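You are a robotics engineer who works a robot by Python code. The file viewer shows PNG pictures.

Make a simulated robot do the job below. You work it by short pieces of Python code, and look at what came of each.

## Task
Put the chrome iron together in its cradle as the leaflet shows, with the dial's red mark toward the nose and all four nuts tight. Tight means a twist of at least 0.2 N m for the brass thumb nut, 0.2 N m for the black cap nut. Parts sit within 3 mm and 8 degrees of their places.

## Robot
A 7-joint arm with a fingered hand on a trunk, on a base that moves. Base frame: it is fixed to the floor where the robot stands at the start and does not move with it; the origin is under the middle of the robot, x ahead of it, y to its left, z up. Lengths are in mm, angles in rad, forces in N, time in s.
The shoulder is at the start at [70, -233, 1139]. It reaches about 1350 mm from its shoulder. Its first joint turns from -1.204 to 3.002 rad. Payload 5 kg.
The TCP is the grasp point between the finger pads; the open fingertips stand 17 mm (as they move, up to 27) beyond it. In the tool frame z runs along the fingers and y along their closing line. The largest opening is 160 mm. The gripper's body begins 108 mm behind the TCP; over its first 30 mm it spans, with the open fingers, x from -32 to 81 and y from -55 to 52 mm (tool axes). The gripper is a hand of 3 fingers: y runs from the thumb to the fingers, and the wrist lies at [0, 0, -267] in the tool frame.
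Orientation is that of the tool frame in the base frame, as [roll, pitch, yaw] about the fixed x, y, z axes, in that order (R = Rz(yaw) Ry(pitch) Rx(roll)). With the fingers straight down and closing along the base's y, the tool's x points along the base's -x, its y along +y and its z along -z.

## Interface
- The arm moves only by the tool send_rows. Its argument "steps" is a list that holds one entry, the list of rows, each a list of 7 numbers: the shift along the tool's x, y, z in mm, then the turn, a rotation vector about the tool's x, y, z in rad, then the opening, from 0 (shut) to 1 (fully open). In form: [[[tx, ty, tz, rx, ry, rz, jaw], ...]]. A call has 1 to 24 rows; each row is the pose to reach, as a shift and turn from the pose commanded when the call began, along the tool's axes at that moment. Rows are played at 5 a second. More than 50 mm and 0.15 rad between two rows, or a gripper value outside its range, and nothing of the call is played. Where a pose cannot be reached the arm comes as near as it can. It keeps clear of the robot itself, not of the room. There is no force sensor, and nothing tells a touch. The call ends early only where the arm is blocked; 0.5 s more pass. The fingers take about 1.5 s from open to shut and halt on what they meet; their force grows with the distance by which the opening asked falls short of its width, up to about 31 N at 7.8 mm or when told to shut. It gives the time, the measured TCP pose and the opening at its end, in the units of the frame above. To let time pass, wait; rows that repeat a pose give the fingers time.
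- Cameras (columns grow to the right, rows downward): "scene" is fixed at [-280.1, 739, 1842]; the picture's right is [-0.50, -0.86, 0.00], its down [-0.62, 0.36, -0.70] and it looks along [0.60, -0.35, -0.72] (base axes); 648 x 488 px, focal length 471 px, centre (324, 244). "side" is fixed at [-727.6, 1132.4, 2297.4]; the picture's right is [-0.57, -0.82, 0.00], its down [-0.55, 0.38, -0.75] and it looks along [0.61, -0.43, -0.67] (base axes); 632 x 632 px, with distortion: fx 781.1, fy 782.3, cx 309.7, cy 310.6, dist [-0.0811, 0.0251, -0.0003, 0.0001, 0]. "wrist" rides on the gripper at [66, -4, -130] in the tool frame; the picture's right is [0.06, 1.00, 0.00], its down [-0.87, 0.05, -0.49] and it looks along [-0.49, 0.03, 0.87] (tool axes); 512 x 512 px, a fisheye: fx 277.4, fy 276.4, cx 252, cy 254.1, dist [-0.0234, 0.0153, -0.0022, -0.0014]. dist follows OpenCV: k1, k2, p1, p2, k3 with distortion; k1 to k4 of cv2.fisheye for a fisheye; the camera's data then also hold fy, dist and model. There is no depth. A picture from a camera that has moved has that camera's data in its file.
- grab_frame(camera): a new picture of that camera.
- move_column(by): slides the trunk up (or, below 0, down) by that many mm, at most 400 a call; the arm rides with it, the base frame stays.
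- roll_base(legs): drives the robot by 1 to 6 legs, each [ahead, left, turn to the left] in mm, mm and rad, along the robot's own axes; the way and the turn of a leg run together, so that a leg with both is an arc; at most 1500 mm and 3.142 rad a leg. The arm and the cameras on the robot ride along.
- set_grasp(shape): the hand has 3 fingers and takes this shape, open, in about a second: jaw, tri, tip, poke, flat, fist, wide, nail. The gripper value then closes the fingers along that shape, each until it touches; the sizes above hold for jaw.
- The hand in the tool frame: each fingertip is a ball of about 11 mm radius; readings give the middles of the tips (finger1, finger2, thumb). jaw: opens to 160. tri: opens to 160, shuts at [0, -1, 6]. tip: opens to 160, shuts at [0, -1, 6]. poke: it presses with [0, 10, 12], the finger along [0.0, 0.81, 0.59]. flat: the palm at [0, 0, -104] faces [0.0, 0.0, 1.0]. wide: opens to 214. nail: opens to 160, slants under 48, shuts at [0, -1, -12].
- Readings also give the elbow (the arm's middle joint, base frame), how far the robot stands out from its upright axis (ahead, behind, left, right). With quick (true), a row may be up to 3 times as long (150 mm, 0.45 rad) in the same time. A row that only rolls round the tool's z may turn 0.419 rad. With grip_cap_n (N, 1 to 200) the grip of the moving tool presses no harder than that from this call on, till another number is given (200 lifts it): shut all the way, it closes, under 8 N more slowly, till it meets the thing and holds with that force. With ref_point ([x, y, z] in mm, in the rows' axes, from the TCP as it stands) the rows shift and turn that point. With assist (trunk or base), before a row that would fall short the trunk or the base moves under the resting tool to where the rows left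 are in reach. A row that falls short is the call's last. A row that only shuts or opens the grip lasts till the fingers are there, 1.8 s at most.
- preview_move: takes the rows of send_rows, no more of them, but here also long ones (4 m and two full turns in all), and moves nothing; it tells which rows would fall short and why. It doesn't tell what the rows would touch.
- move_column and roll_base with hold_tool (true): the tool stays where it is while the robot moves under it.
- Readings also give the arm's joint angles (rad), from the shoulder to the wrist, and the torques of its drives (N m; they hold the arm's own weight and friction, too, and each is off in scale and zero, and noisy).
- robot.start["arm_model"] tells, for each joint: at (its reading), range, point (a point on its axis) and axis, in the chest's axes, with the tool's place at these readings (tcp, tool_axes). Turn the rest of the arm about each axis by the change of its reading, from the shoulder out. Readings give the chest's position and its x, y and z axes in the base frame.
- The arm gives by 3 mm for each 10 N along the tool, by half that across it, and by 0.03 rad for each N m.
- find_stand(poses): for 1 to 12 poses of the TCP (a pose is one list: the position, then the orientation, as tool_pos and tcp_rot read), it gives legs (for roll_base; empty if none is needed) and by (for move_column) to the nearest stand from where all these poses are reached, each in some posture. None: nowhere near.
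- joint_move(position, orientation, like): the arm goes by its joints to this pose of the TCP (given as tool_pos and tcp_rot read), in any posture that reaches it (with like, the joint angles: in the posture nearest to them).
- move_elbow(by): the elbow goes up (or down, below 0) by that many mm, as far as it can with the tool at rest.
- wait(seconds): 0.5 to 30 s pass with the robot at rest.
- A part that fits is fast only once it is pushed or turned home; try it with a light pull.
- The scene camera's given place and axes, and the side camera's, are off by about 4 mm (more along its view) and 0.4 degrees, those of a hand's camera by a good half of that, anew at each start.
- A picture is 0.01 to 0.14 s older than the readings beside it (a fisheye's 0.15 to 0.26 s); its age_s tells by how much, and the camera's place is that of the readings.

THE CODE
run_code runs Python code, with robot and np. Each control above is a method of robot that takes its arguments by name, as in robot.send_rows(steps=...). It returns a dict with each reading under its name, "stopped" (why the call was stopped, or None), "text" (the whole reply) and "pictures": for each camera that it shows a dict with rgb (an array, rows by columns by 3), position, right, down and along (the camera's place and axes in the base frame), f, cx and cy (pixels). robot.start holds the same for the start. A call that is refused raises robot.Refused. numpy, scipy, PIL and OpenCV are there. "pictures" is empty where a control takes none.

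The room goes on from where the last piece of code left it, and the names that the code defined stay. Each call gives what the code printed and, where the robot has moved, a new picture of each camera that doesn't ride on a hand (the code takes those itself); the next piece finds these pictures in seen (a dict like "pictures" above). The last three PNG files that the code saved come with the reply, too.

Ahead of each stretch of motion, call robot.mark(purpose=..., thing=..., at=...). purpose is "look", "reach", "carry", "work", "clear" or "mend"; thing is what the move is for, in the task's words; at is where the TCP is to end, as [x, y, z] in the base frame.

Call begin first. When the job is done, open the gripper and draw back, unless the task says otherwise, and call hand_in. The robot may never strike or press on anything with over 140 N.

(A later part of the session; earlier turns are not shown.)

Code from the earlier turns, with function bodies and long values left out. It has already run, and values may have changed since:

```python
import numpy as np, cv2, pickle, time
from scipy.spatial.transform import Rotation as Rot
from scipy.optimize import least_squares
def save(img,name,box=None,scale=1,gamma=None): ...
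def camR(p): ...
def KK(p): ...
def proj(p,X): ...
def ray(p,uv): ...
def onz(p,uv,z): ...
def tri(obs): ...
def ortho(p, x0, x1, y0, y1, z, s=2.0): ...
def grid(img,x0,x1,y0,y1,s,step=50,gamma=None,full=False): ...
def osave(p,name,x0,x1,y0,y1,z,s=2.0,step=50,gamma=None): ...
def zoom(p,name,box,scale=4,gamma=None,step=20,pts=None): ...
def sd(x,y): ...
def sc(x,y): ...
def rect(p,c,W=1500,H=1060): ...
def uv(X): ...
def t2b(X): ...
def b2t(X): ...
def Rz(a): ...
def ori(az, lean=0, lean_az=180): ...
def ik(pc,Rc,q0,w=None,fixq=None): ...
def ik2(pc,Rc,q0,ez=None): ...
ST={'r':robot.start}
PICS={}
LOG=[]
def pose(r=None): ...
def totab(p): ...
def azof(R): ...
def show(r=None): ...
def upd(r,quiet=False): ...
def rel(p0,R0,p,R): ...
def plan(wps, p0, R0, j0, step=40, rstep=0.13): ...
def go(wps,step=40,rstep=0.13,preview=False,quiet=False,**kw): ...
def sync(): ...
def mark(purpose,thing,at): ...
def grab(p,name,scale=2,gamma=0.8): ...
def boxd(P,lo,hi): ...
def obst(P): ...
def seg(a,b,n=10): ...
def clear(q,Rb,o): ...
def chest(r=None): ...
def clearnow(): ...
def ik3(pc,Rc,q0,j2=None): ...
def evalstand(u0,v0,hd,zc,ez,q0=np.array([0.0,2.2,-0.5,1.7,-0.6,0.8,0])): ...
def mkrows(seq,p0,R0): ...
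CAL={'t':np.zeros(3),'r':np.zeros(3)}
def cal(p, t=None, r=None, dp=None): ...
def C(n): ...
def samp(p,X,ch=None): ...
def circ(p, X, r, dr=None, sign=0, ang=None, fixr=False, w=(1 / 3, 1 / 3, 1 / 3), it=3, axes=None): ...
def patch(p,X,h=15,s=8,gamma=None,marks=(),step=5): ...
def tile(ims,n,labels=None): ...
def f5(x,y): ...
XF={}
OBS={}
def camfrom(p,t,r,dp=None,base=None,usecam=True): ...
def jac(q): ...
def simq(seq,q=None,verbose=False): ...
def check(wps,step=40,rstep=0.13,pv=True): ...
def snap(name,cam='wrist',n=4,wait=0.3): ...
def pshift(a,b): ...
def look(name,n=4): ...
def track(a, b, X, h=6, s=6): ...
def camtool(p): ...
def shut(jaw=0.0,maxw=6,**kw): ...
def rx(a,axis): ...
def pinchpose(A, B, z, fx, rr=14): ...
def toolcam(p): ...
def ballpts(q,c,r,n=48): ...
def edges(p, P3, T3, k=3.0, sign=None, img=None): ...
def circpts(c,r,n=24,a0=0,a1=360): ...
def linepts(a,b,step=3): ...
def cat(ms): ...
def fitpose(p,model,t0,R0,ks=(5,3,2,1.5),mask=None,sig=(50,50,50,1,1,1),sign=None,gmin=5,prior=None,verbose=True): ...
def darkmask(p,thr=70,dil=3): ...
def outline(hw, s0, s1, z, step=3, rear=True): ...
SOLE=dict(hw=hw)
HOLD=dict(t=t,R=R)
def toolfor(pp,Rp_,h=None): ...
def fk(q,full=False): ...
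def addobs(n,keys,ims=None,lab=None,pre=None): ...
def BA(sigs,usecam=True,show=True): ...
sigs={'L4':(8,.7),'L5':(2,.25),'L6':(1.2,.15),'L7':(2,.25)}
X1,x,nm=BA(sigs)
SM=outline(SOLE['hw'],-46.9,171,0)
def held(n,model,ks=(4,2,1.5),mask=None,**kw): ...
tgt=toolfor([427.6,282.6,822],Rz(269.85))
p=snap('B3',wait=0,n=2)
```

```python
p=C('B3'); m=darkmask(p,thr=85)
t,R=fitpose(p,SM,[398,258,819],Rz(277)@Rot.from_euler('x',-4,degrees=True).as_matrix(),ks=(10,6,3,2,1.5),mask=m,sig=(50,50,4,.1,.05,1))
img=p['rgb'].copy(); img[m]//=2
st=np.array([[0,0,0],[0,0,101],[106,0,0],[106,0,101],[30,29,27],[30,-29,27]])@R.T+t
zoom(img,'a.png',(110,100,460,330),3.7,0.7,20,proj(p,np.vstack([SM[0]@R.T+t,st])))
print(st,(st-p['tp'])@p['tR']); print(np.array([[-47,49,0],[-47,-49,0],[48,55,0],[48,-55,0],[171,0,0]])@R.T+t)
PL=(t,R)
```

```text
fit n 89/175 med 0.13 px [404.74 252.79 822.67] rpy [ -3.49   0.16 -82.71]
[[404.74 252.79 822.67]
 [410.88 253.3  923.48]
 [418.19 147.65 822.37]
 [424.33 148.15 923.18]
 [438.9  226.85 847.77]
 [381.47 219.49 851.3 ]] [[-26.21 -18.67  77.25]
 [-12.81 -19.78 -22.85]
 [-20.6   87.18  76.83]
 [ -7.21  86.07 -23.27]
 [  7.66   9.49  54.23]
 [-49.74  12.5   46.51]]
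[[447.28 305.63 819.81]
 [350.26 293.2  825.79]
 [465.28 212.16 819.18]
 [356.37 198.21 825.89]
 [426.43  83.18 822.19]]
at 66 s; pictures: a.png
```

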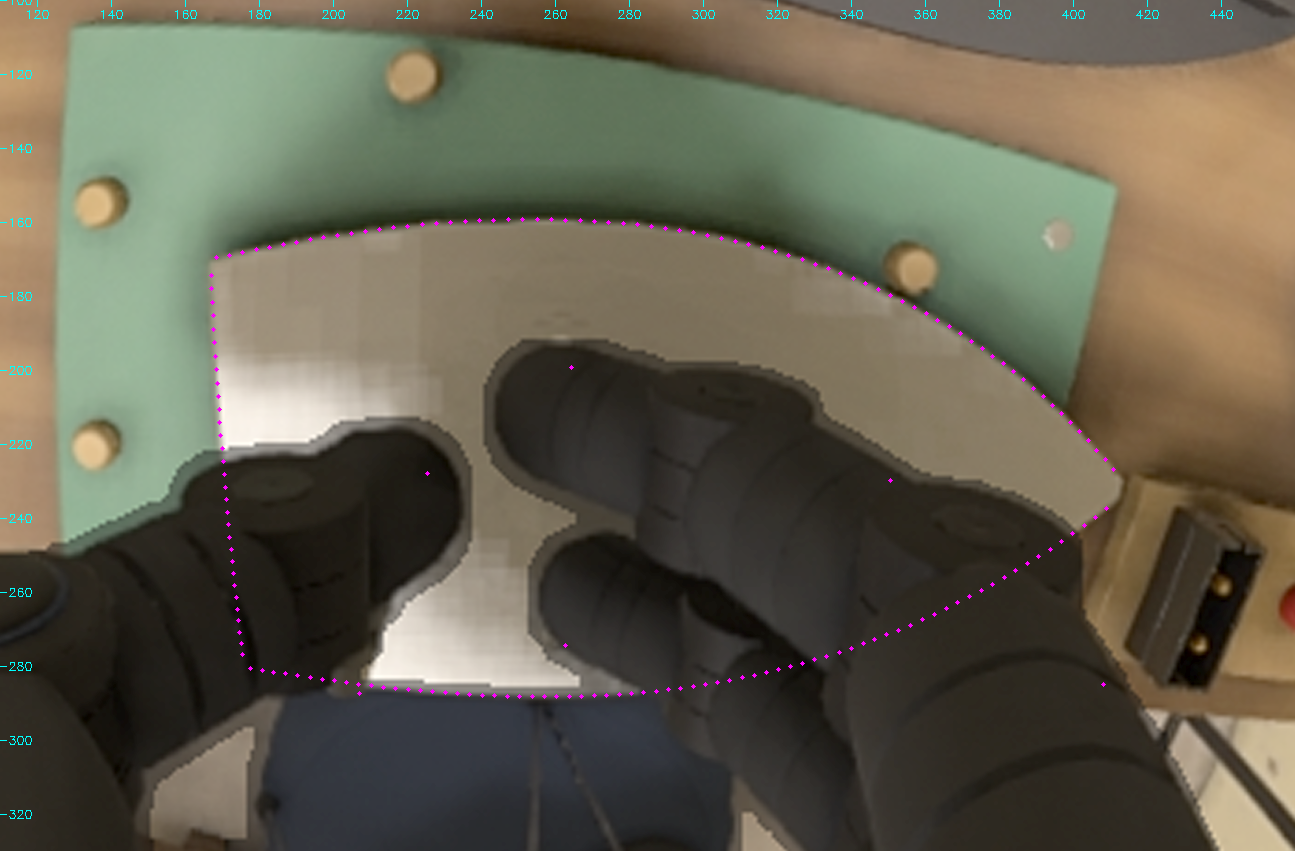

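```python
mark('mend','soleplate',[411,205,828])
c0=ST['cp'].copy()
W=[(c0+[5,0,25],None,0.12,13),(c0+[5,-5,62],None,0.2,20),([418,215,965],ori(320),0.6),([411,205,945],ori(277.3),0.88),([411,205,875],None,0.88,30)]
if check(W):
    go(W); p=look('B4'); grab(p,'a.png',gamma=0.7)
    p=C('B4'); m=darkmask(p,thr=85)
    t,R=fitpose(p,SM,*PL,ks=(6,3,2,1.5),mask=m,sig=(50,50,4,.1,.05,1)); PL=(t,R)
    st=np.array([[0,0,0],[0,0,101],[106,0,0],[106,0,101],[30,29,27],[30,-29,27]])@R.T+t
    zoom(p,'b.png',(120,30,400,380),3.7,0.7,20,proj(p,np.vstack([SM[0]@R.T+t,st])))
    print(np.array([[-47,49,0],[-47,-49,0],[48,55,0],[48,-55,0],[171,0,0]])@R.T+t)
```

```text
sim: end q [ 0.22  2.18 -0.05  2.32 -1.28  0.56 -0.02] elb [ 306. -214. 1306.] min clear {'wrist': 102, 'j5': 159, 'fore': 155, 'hand': 103, 'rack': 428} err 0.0
19 rows: every row is in reach
t 70.3 p [411.63 204.27 875.6 ] az 277.15 z [0.002, -0.002, -1.0] open 140.8 stop None
   q [0.22, 2.231, -0.084, 2.321, -1.213, 0.565, -0.016] elb [ 289. -209. 1329.] chest z 987.3 tq [11.0, 32.57, 13.16, -9.82, 0.06, -0.03, 0.17]
   meas-cmd [ 0.63 -0.73  0.6 ] [-0.1  -0.1  -0.15]
   fit n 173/175 med 0.23 px [404.3  252.75 822.41] rpy [ -4.9    0.12 -82.35]
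[[446.43 305.84 818.32]
 [349.66 292.83 826.69]
 [465.   212.49 817.61]
 [356.38 197.88 827.  ]
 [427.06  83.28 822.05]]
at 71 s; pictures: scene, side, a.png, b.png
```

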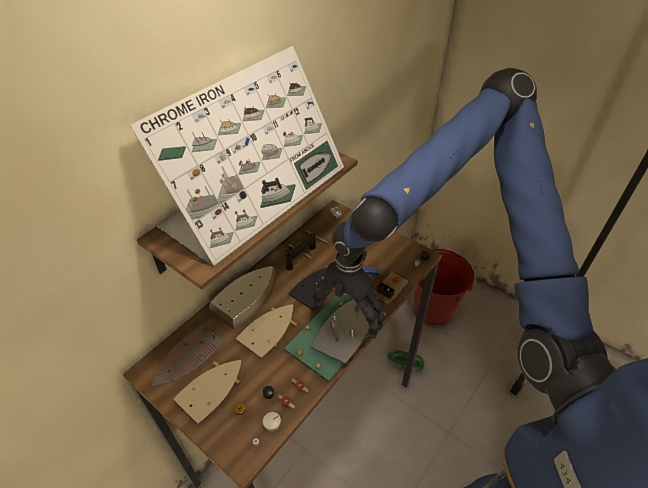

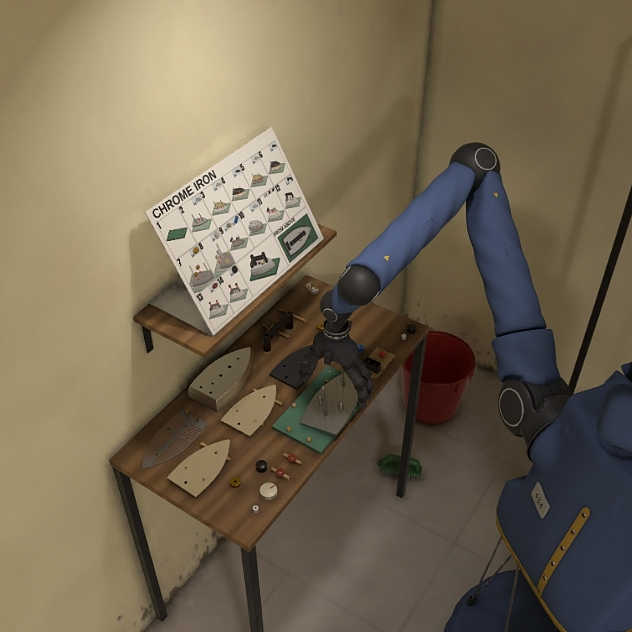

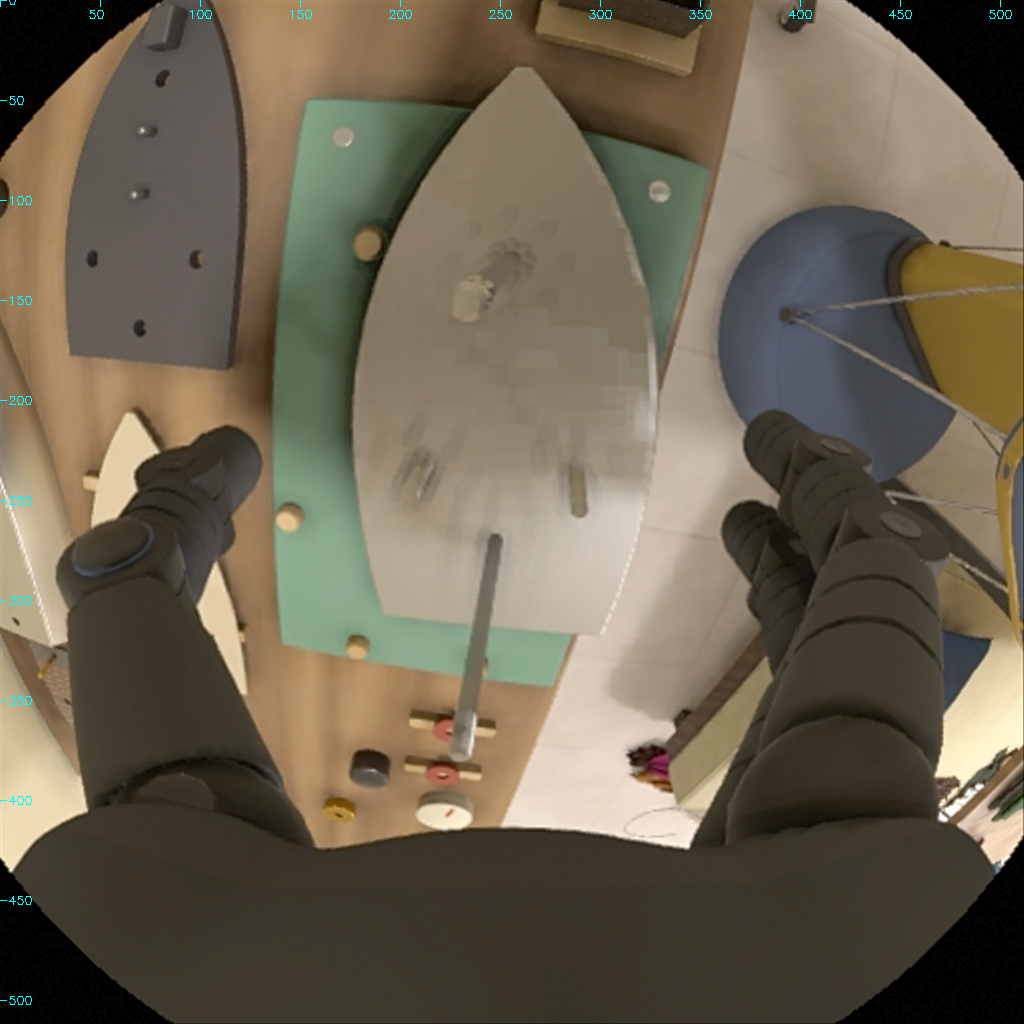

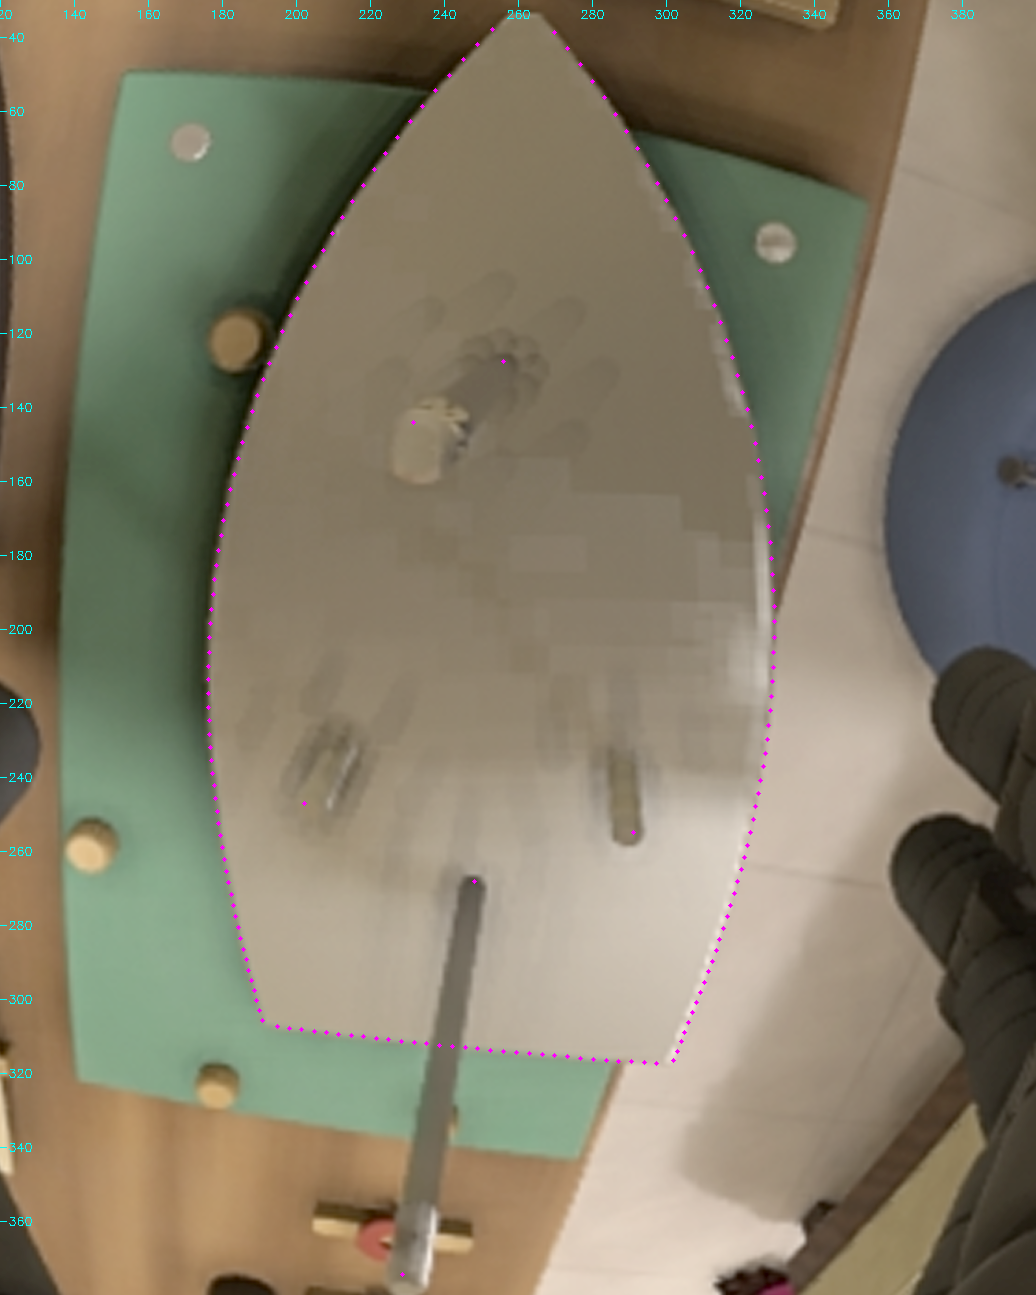

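```python
go([([411,205.3,840],ori(277.6),0.8,18),([411,205.3,828],None,0.76,6)],quiet=True)
shut(0.6,grip_cap_n=12)
p=snap('B5',wait=0); p=C('B5'); m=darkmask(p,thr=85)
t,R=fitpose(p,SM,*PL,ks=(4,2,1.5),mask=m,sig=(50,50,1.5,.03,.02,1)); PL=(t,R)
def slide(cur,goal_xy,goal_az,frac=1.0):
    t,R=cur; da=((goal_az-azof(R)+180)%360-180)*frac; Rr=Rz(da); g=t+np.r_[np.array(goal_xy)-t[:2],0]*frac
    return g+Rr@(ST['cp']-t),Rr@ST['cR']
a=slide(PL,[426.3,280.8],269.85); print(a[0],azof(a[1]))
go([(*a,None,6)],rstep=0.03); p=look('B6'); p=C('B6'); m=darkmask(p,thr=85)
t,R=fitpose(p,SM,[426.3,280.8,821],Rz(269.85)@Rot.from_euler('x',-4,degrees=True).as_matrix(),ks=(6,4,2,1.5),mask=m,sig=(50,50,4,.1,.05,1)); PL=(t,R)
zoom(p,'a.png',(110,0,400,390),3.3,0.7,20,proj(p,SM[0]@R.T+t))
for k in('scrF','scrN'): print(k,circ(p,XF[k],4)[0]-XF[k])
```

```text
shut [105.5, 104.9, 104.9] [[15.0, 61.5, 7.8], [-14.8, 63.4, 7.2], [0.4, -63.3, 4.7]] tq [11.96, 34.65, 12.53, -8.88, 0.08, -0.37, 0.13]
   fit n 132/175 med 0.22 px [404.17 253.06 821.02] rpy [ -5.04   0.15 -82.4 ]
[426.63 232.56 828.  ] 269.85215214338837
t 75.8 p [424.27 231.33 828.7 ] az 269.76 z [0.002, -0.005, -1.0] open 106.7 stop None
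   q [0.072, 2.192, -0.037, 2.302, -1.166, 0.471, 0.157] elb [ 328. -172. 1317.] chest z 988.7 tq [16.32, 33.95, 13.75, -12.45, 1.79, -2.48, 0.0]
   meas-cmd [-2.36 -1.23  0.7 ] [-0.29 -0.09 -0.09]
   fit n 117/175 med 0.17 px [423.02 279.5  821.7 ] rpy [ -4.99   0.61 -90.23]
scrF [-0.1  -0.43  0.  ]
scrN [-0.21 -0.2   0.  ]
at 76 s; pictures: scene, side, a.png
```

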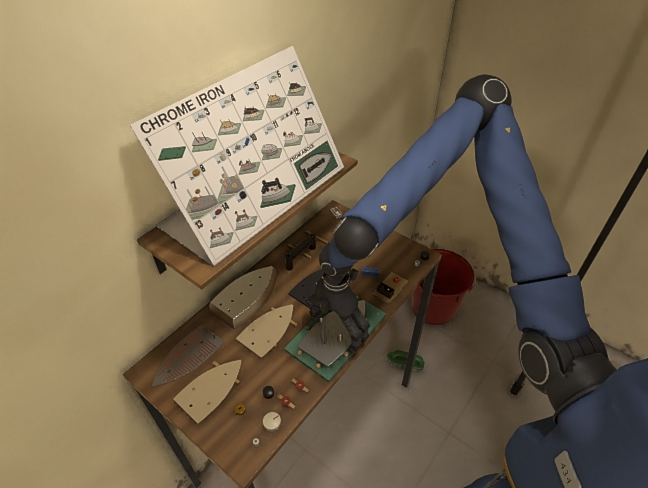

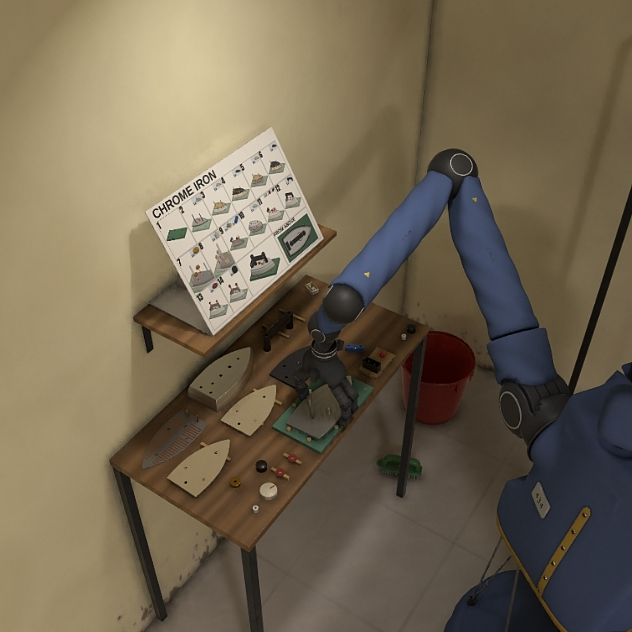

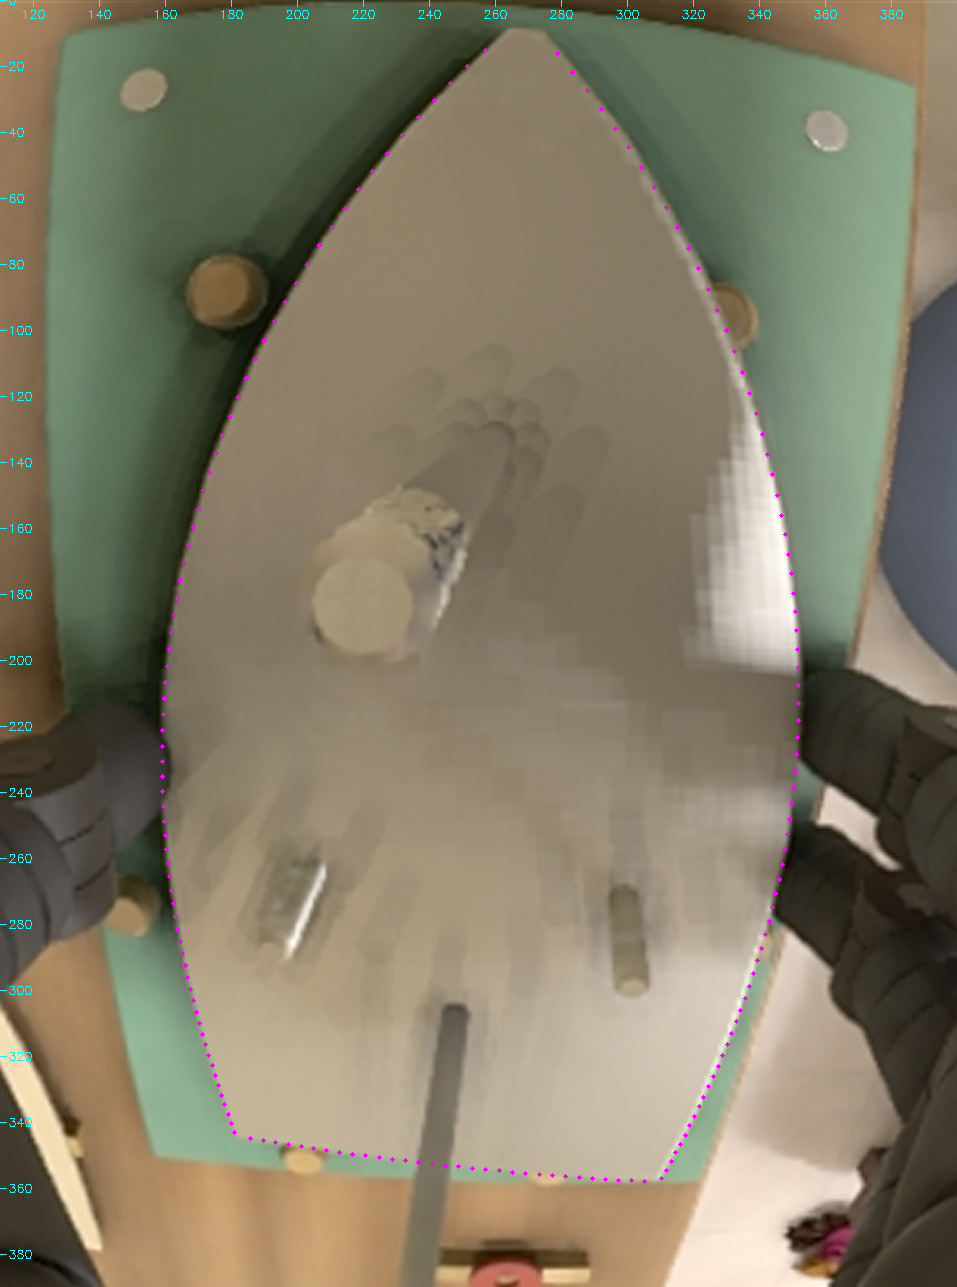

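```python
go([(ST['cp']+[4.2,2.6,0.5],None,None,2)]); p=look('B7',2); p=C('B7'); m=darkmask(p,thr=85)
t,R=fitpose(p,SM,PL[0]+[4,2.6,0],PL[1],ks=(6,4,2,1.5),mask=m,sig=(50,50,4,.1,.05,1)); PL=(t,R)
zoom(p,'a.png',(110,0,400,390),3.3,0.7,20,proj(p,SM[0]@R.T+t)); print(ST['r']['joint torques'])
```

```text
t 77.2 p [428.43 232.93 828.4 ] az 269.87 z [0.004, -0.005, -1.0] open 108.4 stop None
   q [0.065, 2.194, -0.033, 2.299, -1.166, 0.471, 0.154] elb [ 328. -169. 1319.] chest z 988.6 tq [17.86, 34.62, 14.74, -15.61, 1.7, -3.13, 0.18]
   meas-cmd [-2.4  -2.22 -0.1 ] [-0.29 -0.21  0.02]
   fit n 105/175 med 0.18 px [425.93 281.07 821.12] rpy [ -4.95   0.68 -90.27]
[16.76, 34.9, 14.61, -14.48, 1.65, -2.9, 0.24]
at 78 s; pictures: scene, side, a.png
```

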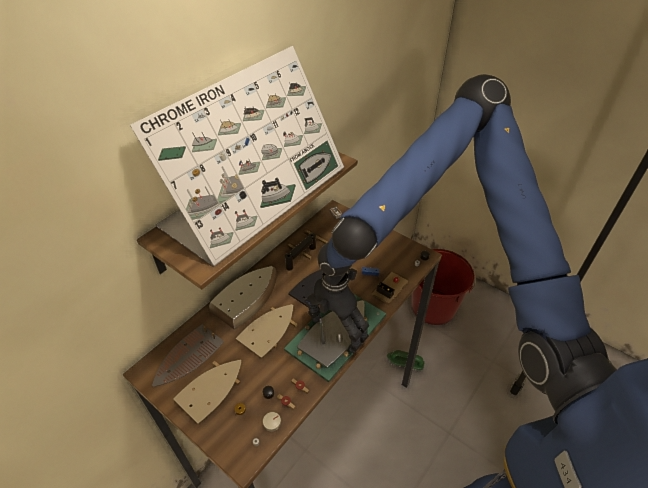

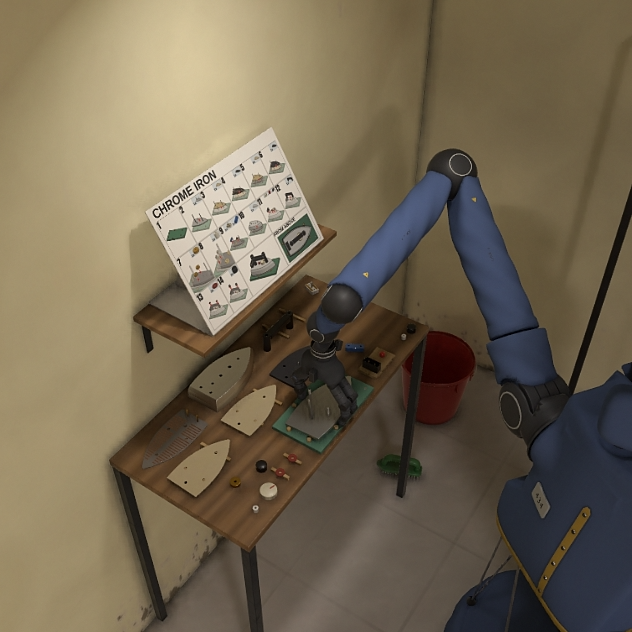

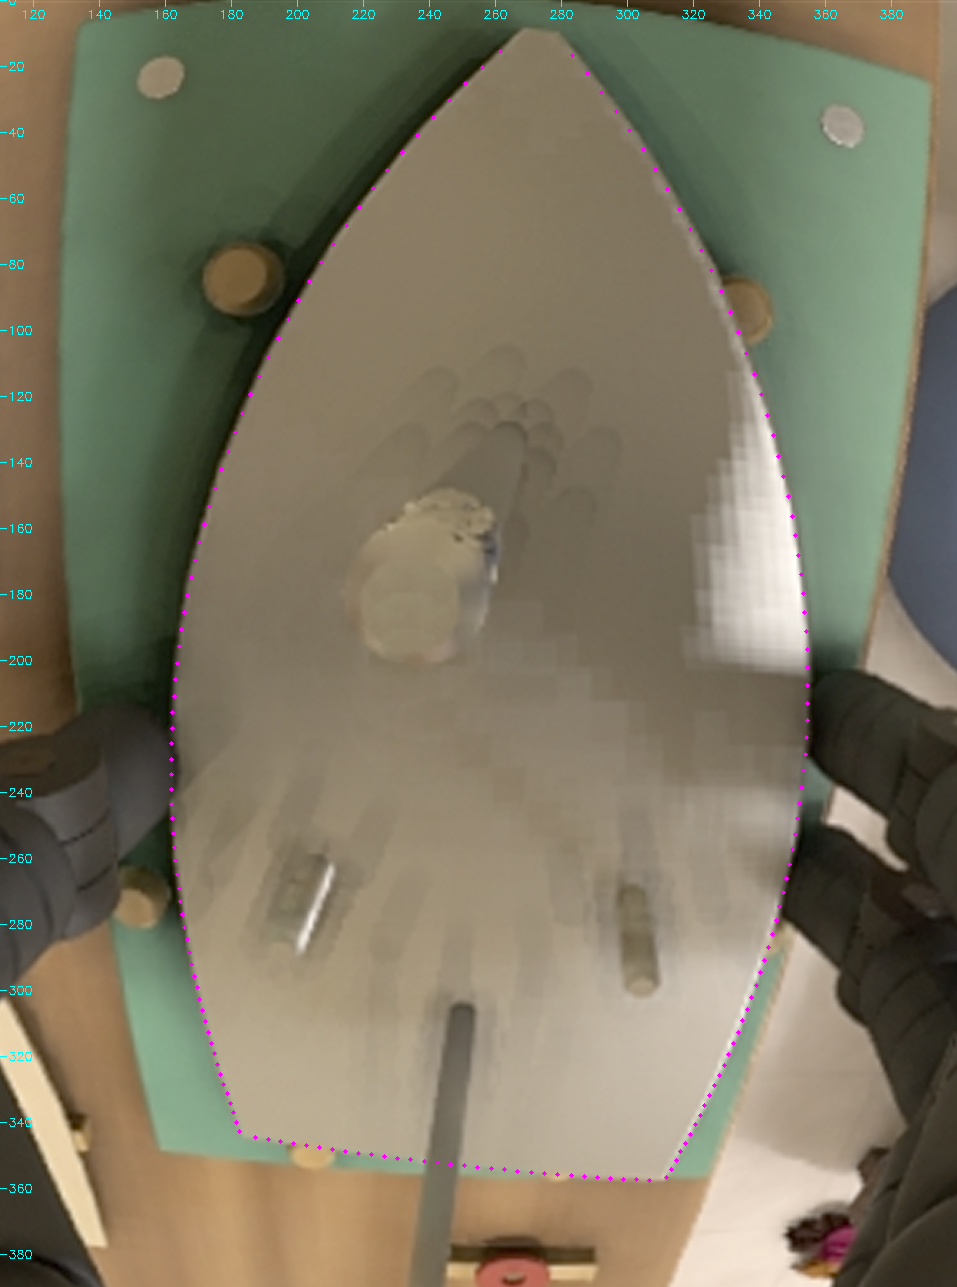

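```python
go([(ST['cp']+[2.3,1.7,0.3],None,None,1.5)],quiet=True); print(ST['r']['joint torques'])
go([(ST['cp']+[-1.5,-1,1.5],None,0.78)]); p=look('B8',2); p=C('B8'); m=darkmask(p,thr=85)
t,R=fitpose(p,SM,[427.6,282.6,817],Rz(269.85)@Rot.from_euler('x',-2,degrees=True).as_matrix(),ks=(8,4,2,1.5),mask=m,sig=(50,50,4,.1,.05,1)); PL=(t,R)
zoom(p,'a.png',(110,0,400,390),3.3,0.7,20,proj(p,SM[0]@R.T+t)); print(ST['r']['joint torques'])
for k in('scrF','scrN'): print(k,circ(p,XF[k],4)[0]-XF[k])
```

```text
[18.29, 34.32, 15.35, -16.2, 2.15, -3.96, 0.21]
t 79.2 p [431.37 237.48 829.9 ] az 270.05 z [-0.003, -0.001, -1.0] open 120.3 stop None
   q [0.061, 2.192, -0.031, 2.288, -1.164, 0.478, 0.147] elb [ 329. -169. 1315.] chest z 988.8 tq [16.71, 34.56, 13.19, -8.78, 0.11, -0.11, 0.22]
   meas-cmd [-0.26  1.62 -0.4 ] [-0.06  0.15  0.19]
   fit n 107/175 med 0.20 px [426.62 281.21 817.16] rpy [  0.27   0.52 -89.26]
[16.42, 35.67, 12.86, -9.33, -0.04, -0.05, 0.17]
scrF [-0.24 -0.26  0.  ]
scrN [-0.29 -0.07  0.  ]
at 80 s; pictures: scene, side, a.png
```

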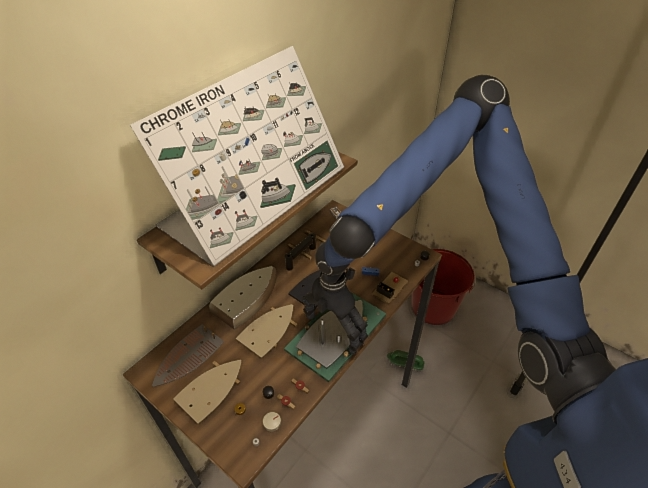

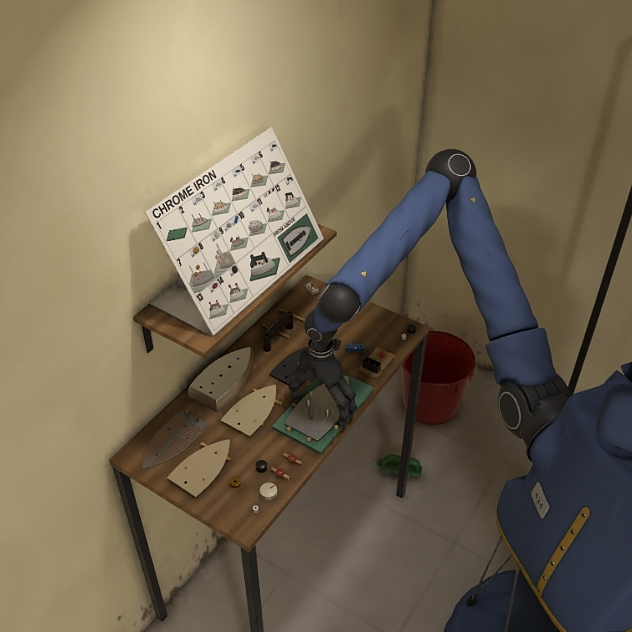

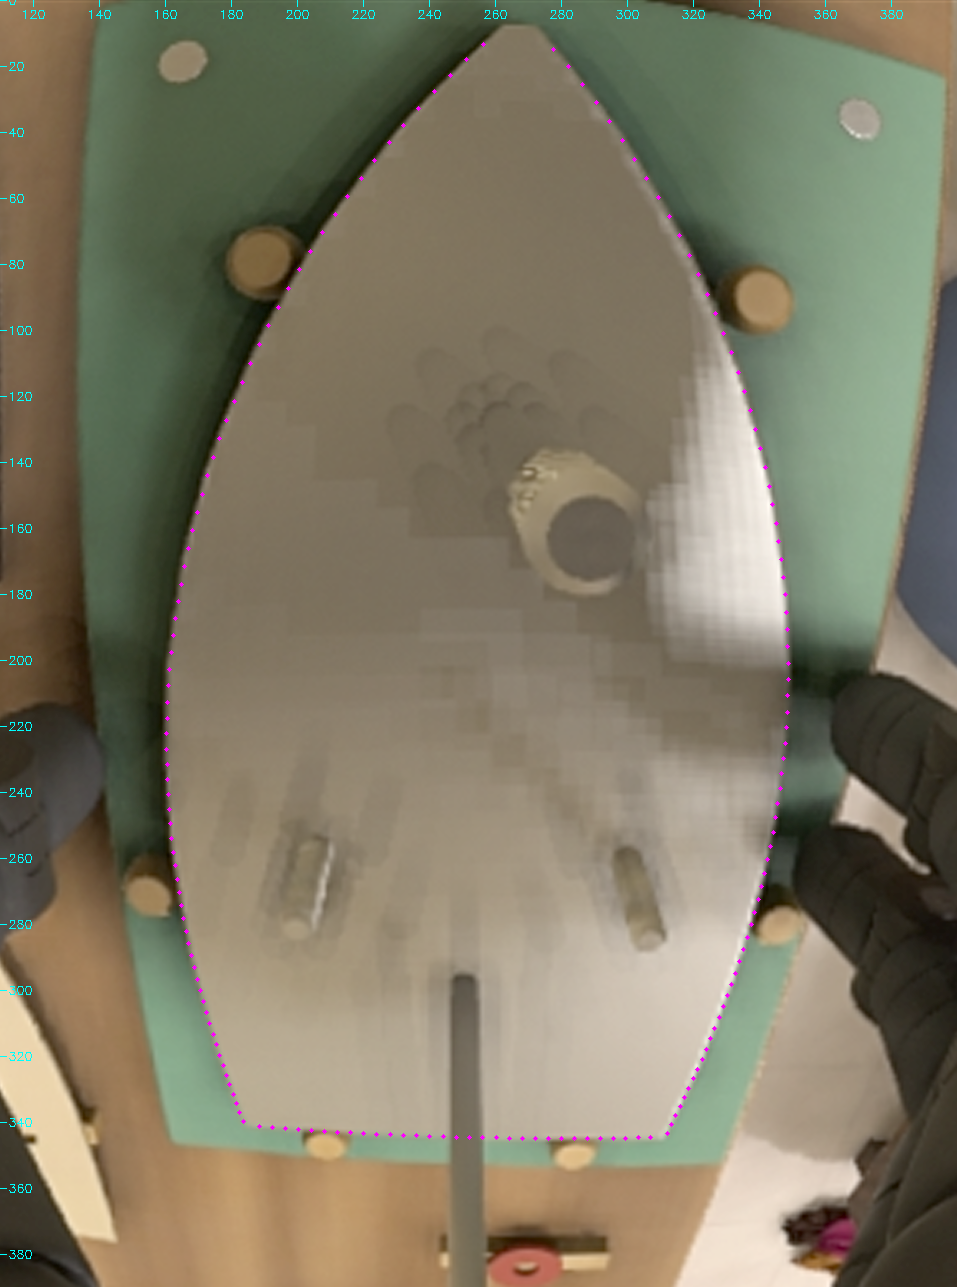

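```python
for n,dd in zip(nm,x[6:6+6*len(nm)].reshape(-1,6)):
    if n[0]=='L':
        p=PICS[n]; c=camfrom(p,CAL['t'],CAL['r'],dd); c.pop('tR'); PICS[n+'c']=c
print(tri([(PICS['L4c'],(346.5,406)),(PICS['L5c'],f5(104,908))]),tri([(PICS['L4c'],(345.5,398)),(PICS['L5c'],f5(110,925))]))
print(onz(PICS['L5c'],[f5(104,908),f5(1202,967)],1141),onz(PICS['L5c'],[f5(110,925),f5(1190,985)],1124))
zoom(PICS['L5c'],'a.png',(430,110,500,200),8,0.8,10)
W=[([430,237,900],None,0.8,25),([432,240,950],None,0.8,25),([470,420,950],ori(268),0.8),([505,548,905],None,0.78)]
if check(W):
    mark('reach','mica sheet',[565,552,818]); go(W,grip_cap_n=200); clearnow(); p=look('M1'); grab(p,'b.png',gamma=0.7)
```

```text
(array([ 563.69,  480.95, 1136.77]), [[0.2, 0.17], [-0.2, -0.17]]) (array([ 559.82,  480.14, 1128.03]), [[0.24, 0.19], [-0.22, -0.19]])
[[ 561.82  476.86 1141.  ]
 [ 563.05  -32.05 1141.  ]] [[ 561.72  484.83 1124.  ]
 [ 562.77  -36.92 1124.  ]]
sim: end q [-0.57  2.54  0.49  1.71 -1.1   0.71  0.23] elb [ 367.  135. 1365.] min clear {'wrist': 38, 'j5': 110, 'fore': 106, 'hand': 35, 'rack': 465} err 0.0
15 rows: every row is in reach
t 83.2 p [504.39 549.06 904.6 ] az 268.10 z [-0.001, -0.003, -1.0] open 125.5 stop None
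   q [-0.609, 2.487, 0.595, 1.71, -1.21, 0.658, 0.201] elb [ 384.  126. 1349.] chest z 989.1 tq [42.56, 20.02, 13.83, -10.98, -0.02, -0.08, 0.05]
   meas-cmd [-0.61  1.06 -0.4 ] [-0.17  0.04  0.1 ]
   clearance {'wrist': 50, 'j5': 113, 'fore': 109, 'hand': 55, 'rack': 658} wrist [ 502.  550. 1171.] j5 [ 445.  541. 1245.]
at 84 s; pictures: scene, side, a.png, b.png
```

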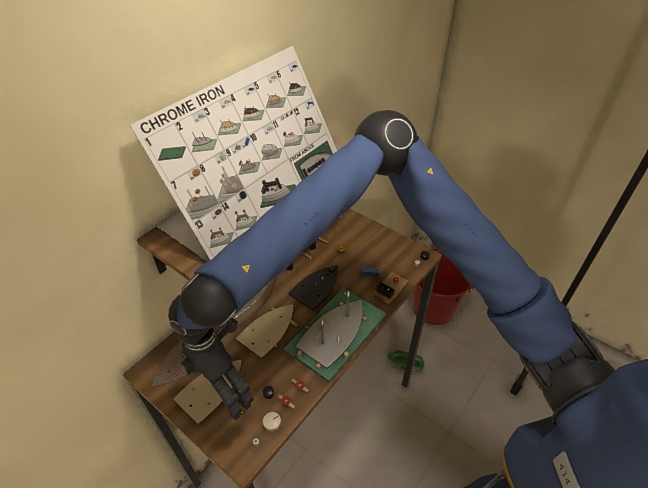

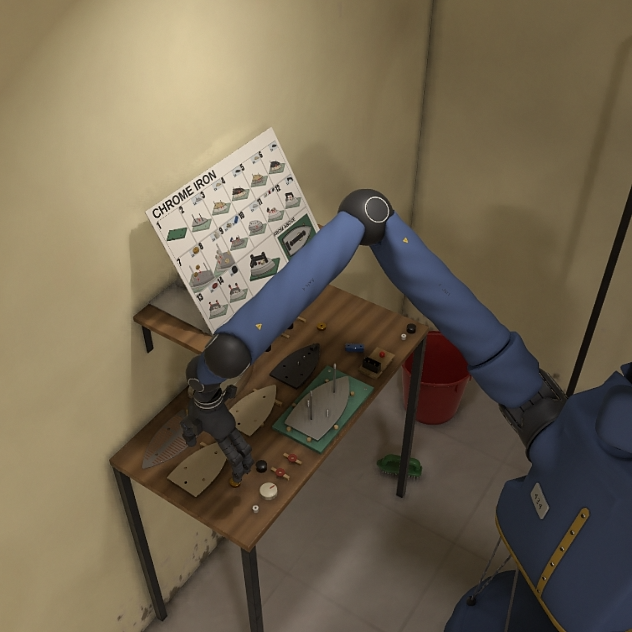

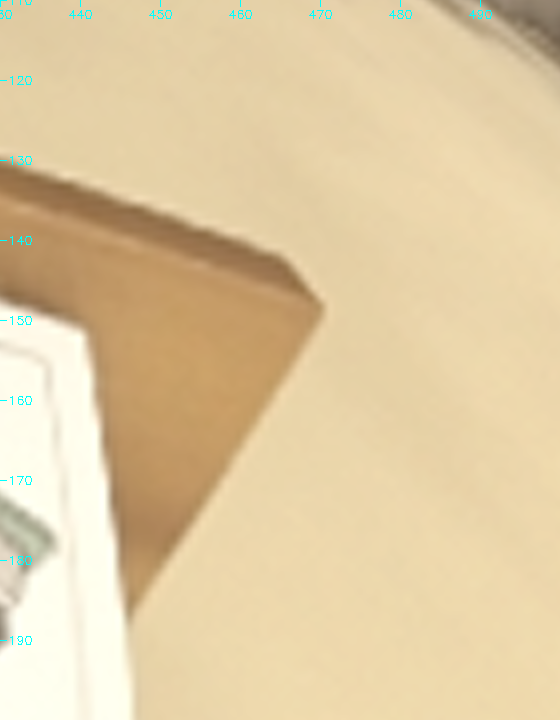

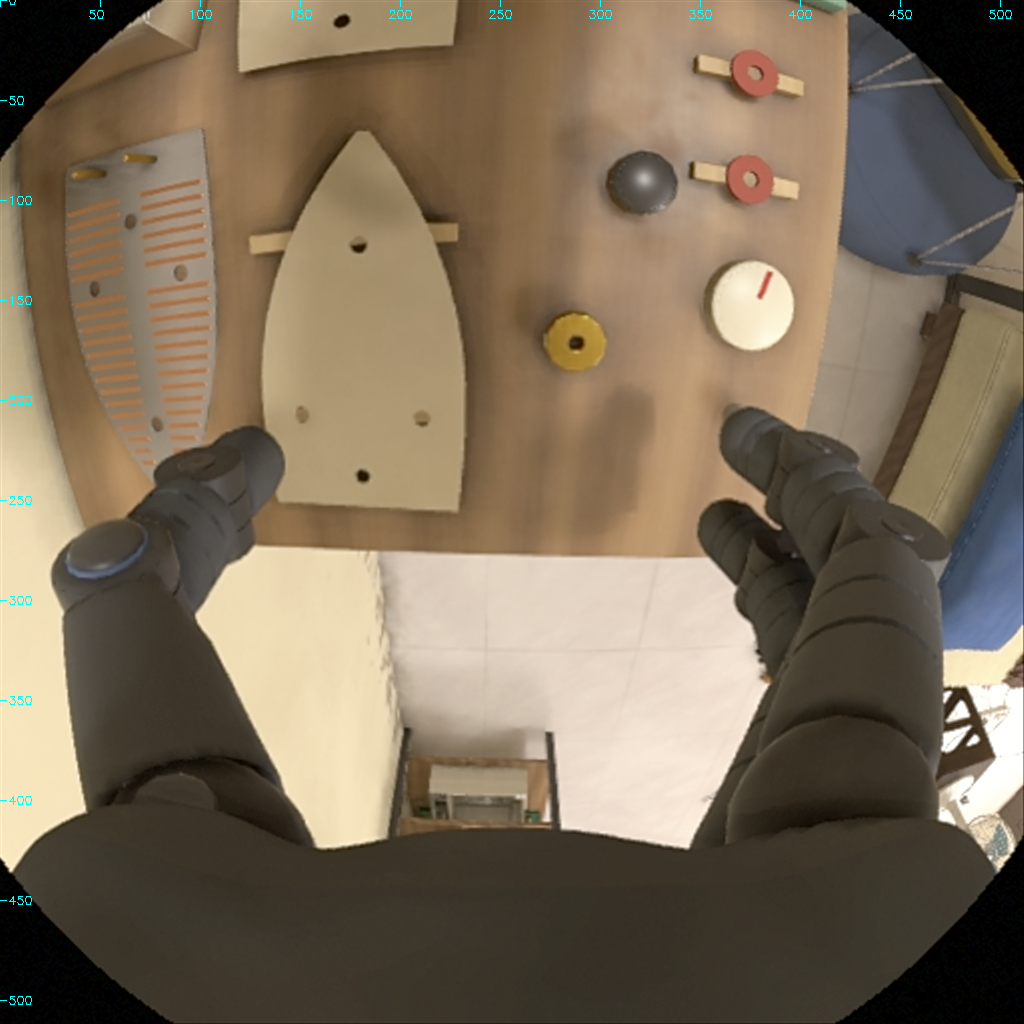

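```python
def obst(P):
    d=boxd(P,[560,-38,1123],[770,483,1141])
    for t in np.linspace(0,1,12):
        d=np.minimum(d,boxd(P,[566+t*165,5,1141],[770,440,1145+t*255]))
    for v_ in(0,445): d=np.minimum(d,boxd(P,[735,v_-15,1020],[770,v_+15,1123]))
    return np.minimum(d,760-P[...,0])
p=C('M1')
H={}
for k,q in dict(F=(179.5,122.5),R=(181.5,238),a=(151,207),b=(211,209)).items():
    H[k]=circ(p,onz(p,q,806.3)[0],3.5,dr=1.5,sign=1); print(k,H[k])
print(np.linalg.norm(H['F'][0]-H['R'][0]),np.linalg.norm(H['a'][0]-H['b'][0]))
for k,q in dict(F=(78.5,212),R=(65,110.5),a=(47.5,144.5),b=(90.5,136.5)).items():
    H['e'+k]=circ(p,onz(p,q,802)[0],3.5,dr=1.5,sign=0); print('el',k,H['e'+k])
print(np.linalg.norm(H['eF'][0]-H['eR'][0]),np.linalg.norm(H['ea'][0]-H['eb'][0]))
osave(p,'a.png',490,770,370,650,805,4.2,20,0.8)
```

```text
F (array([563.69, 489.23, 806.3 ]), np.float64(3.5639891584678276), 0.08855675969377219)
R (array([567.53, 595.31, 806.3 ]), np.float64(3.2298865722093), 0.12294200251518705)
a (array([594.37, 564.48, 806.3 ]), np.float64(3.670371645276183), 0.1809630492756376)
b (array([538.53, 566.51, 806.3 ]), np.float64(3.6774391233357817), 0.09493795712310141)
106.1501639987216 55.878400345362124
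el F (array([680.66, 568.7 , 802.  ]), np.float64(3.9792750496049902), 0.08749511119276754)
el R (array([680.37, 463.48, 802.  ]), np.float64(3.8765939628389905), 0.10904642025715994)
el a (array([708.55, 493.15, 802.  ]), np.float64(3.8896829257800962), 0.0872487163003619)
el b (array([652.79, 493.38, 802.  ]), np.float64(4.013757577050539), 0.07639463415557662)
105.221090647521 55.76818064251195
at 84 s; pictures: a.png
```

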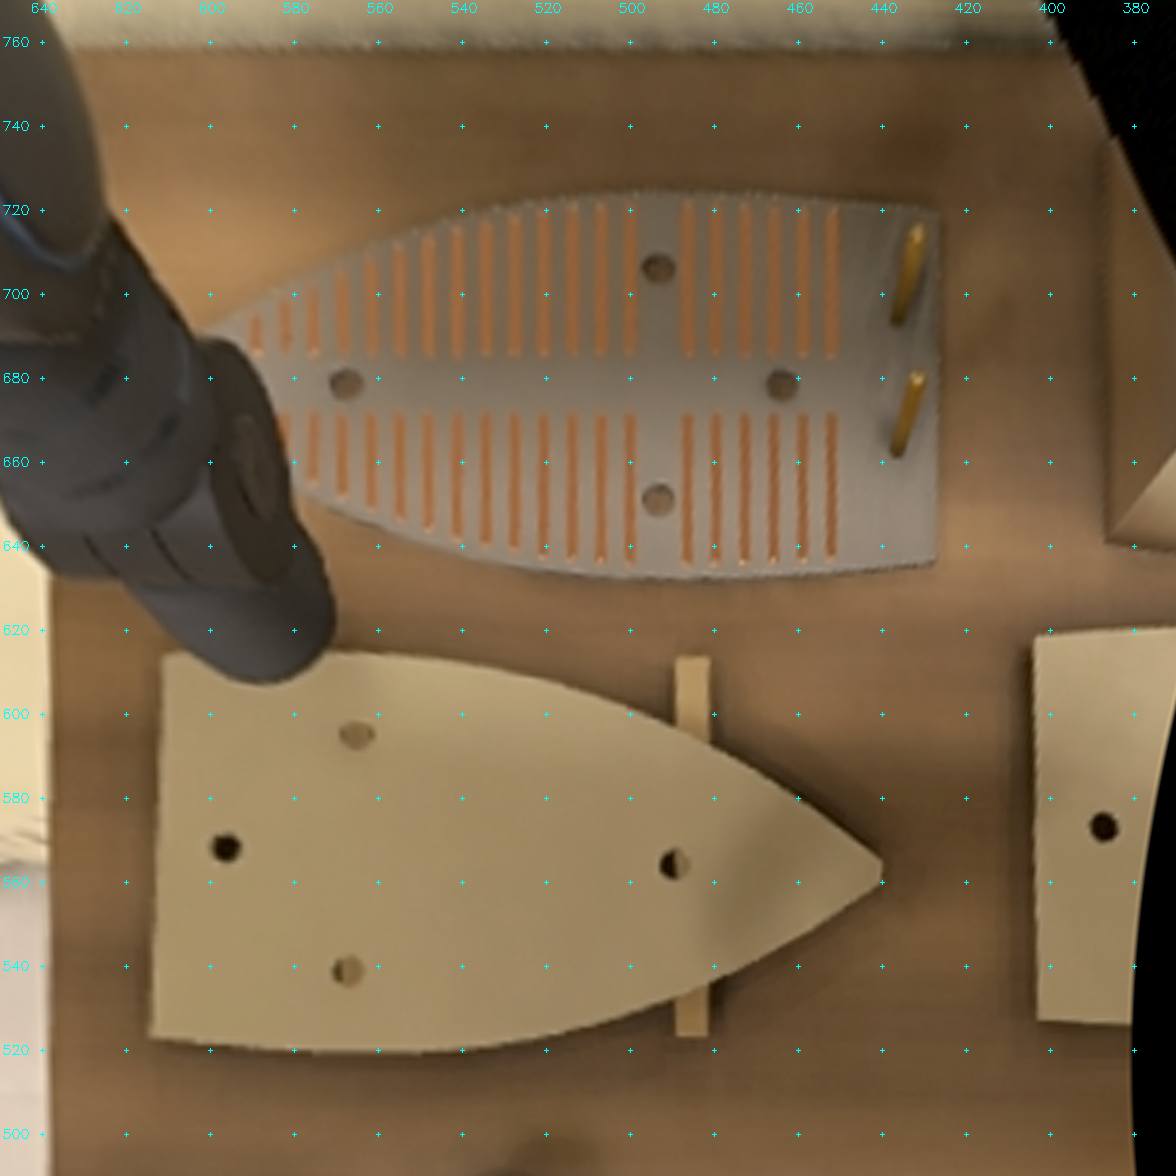

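```python
def mkoutline(p,t,R,sx,hy,z=0,ks=(4,2,1.5),mask=None,deg=5):
    co=np.polyfit(sx,hy,4)
    for k in ks:
        M=outline(np.poly1d(co),sx[0],sx[-1],z,2,False); E,n,g,_=edges(p,M[0]@R.T+t,M[1]@R.T,k); ok=g>6
        if mask is not None: Ei=np.clip(E.round().astype(int),0,511); ok&=~mask[Ei[:,1],Ei[:,0]]
        Q=((onz(p,E,t[2]+z)-t)@R)[ok]
        s_=least_squares(lambda x:abs(Q[:,1])-np.polyval(x,Q[:,0]/100),np.polyfit(Q[:,0]/100,abs(Q[:,1]),deg),loss='cauchy',f_scale=.3); co=s_.x/100.**np.arange(deg,-1,-1)
    M=linepts([sx[0],30,z],[sx[0],-30,z]); E,n,g,_=edges(p,M[0]@R.T+t,M[1]@R.T,3); s0=np.median(((onz(p,E,t[2]+z)-t)@R)[:,0])
    print('outline',np.poly1d(co)(np.array(sx)),'rear %.2f'%s0,'res %.2f'%np.median(abs(s_.fun)),'asym %.2f'%np.median(s_.fun*np.sign(Q[:,1])))
    return np.poly1d(co),s0
def frame2(a,b): return np.array(a),Rz(np.degrees(np.arctan2(b[1]-a[1],b[0]-a[0])))
p=C('M1'); tB,RB=frame2(H['R'][0],H['F'][0]); m=darkmask(p,85)
hwM,s0M=mkoutline(p,tB,RB,[-17,0,30,60,90,120,154],[45.5,46.7,47.5,45,37,24,3],mask=m)
HOLES=[(0,0),(106,0),(30,28),(30,-28)]
MM=cat([outline(hwM,s0M,154,0)]+[circpts([a,b,0],3.65,16) for a,b in HOLES])
tB,RB=fitpose(p,MM,tB,RB,ks=(2,1.5),mask=m,sig=(5,5,.1,.002,.002,1))
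pg=tB+RB@[47,0,0]; pg[2]=816.4; Rg=ori(azof(RB)); pg=pg+Rg@[0,0.8,0]; print(pg,azof(Rg))
W=[([555,pg[1],860],Rg,0.66),(pg+[0,0,10],None,0.63,18),(pg,None,0.63,5)]
if check(W):
    go(W); clearnow(); print(ST['r']['fingertips']); shut(0.0,grip_cap_n=6)
    p=snap('M2',wait=0,n=2); grab(p,'a.png',gamma=0.7)
```

```text
outline [45.37 46.24 47.22 45.02 37.95 25.2   3.27] rear -16.46 res 0.12 asym 0.08
   fit n 191/204 med 0.14 px [567.62 595.34 806.31] rpy [  0.02  -0.03 -92.08]
[565.11 548.4  816.4 ] 267.9205730765643
sim: end q [-0.73  2.45  0.55  1.63 -1.12  0.59  0.15] elb [ 424.  148. 1294.] min clear {'wrist': 23, 'j5': 28, 'fore': 14, 'hand': 33, 'rack': 660} err 0.0
6 rows: every row is in reach
t 85.3 p [565.59 548.38 817.5 ] az 268.27 z [-0.005, 0.001, -1.0] open 98.2 stop None
   q [-0.735, 2.457, 0.55, 1.63, -1.122, 0.588, 0.143] elb [ 418.  149. 1304.] chest z 989.4 tq [40.73, 18.9, 11.76, -7.44, 0.21, -0.01, 0.23]
   meas-cmd [ 0.47 -0.02  1.1 ] [0.07 0.26 0.35]
   clearance {'wrist': 33, 'j5': 28, 'fore': 14, 'hand': 43, 'rack': 663} wrist [ 566.  548. 1084.] j5 [ 514.  542. 1163.]
[[14.7, 59.2, 5.9], [-15.5, 58.8, 6.4], [0.6, -62.1, 4.4]]
   shut [92.3, 90.8, 88.6, 87.8, 87.8] [[14.7, 52.6, 6.7], [-15.0, 55.3, 6.5], [0.1, -57.6, 5.0]] tq [41.7, 18.59, 11.4, -8.61, 0.0, -0.82, 0.16]
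at 88 s; pictures: scene, side, a.png
```

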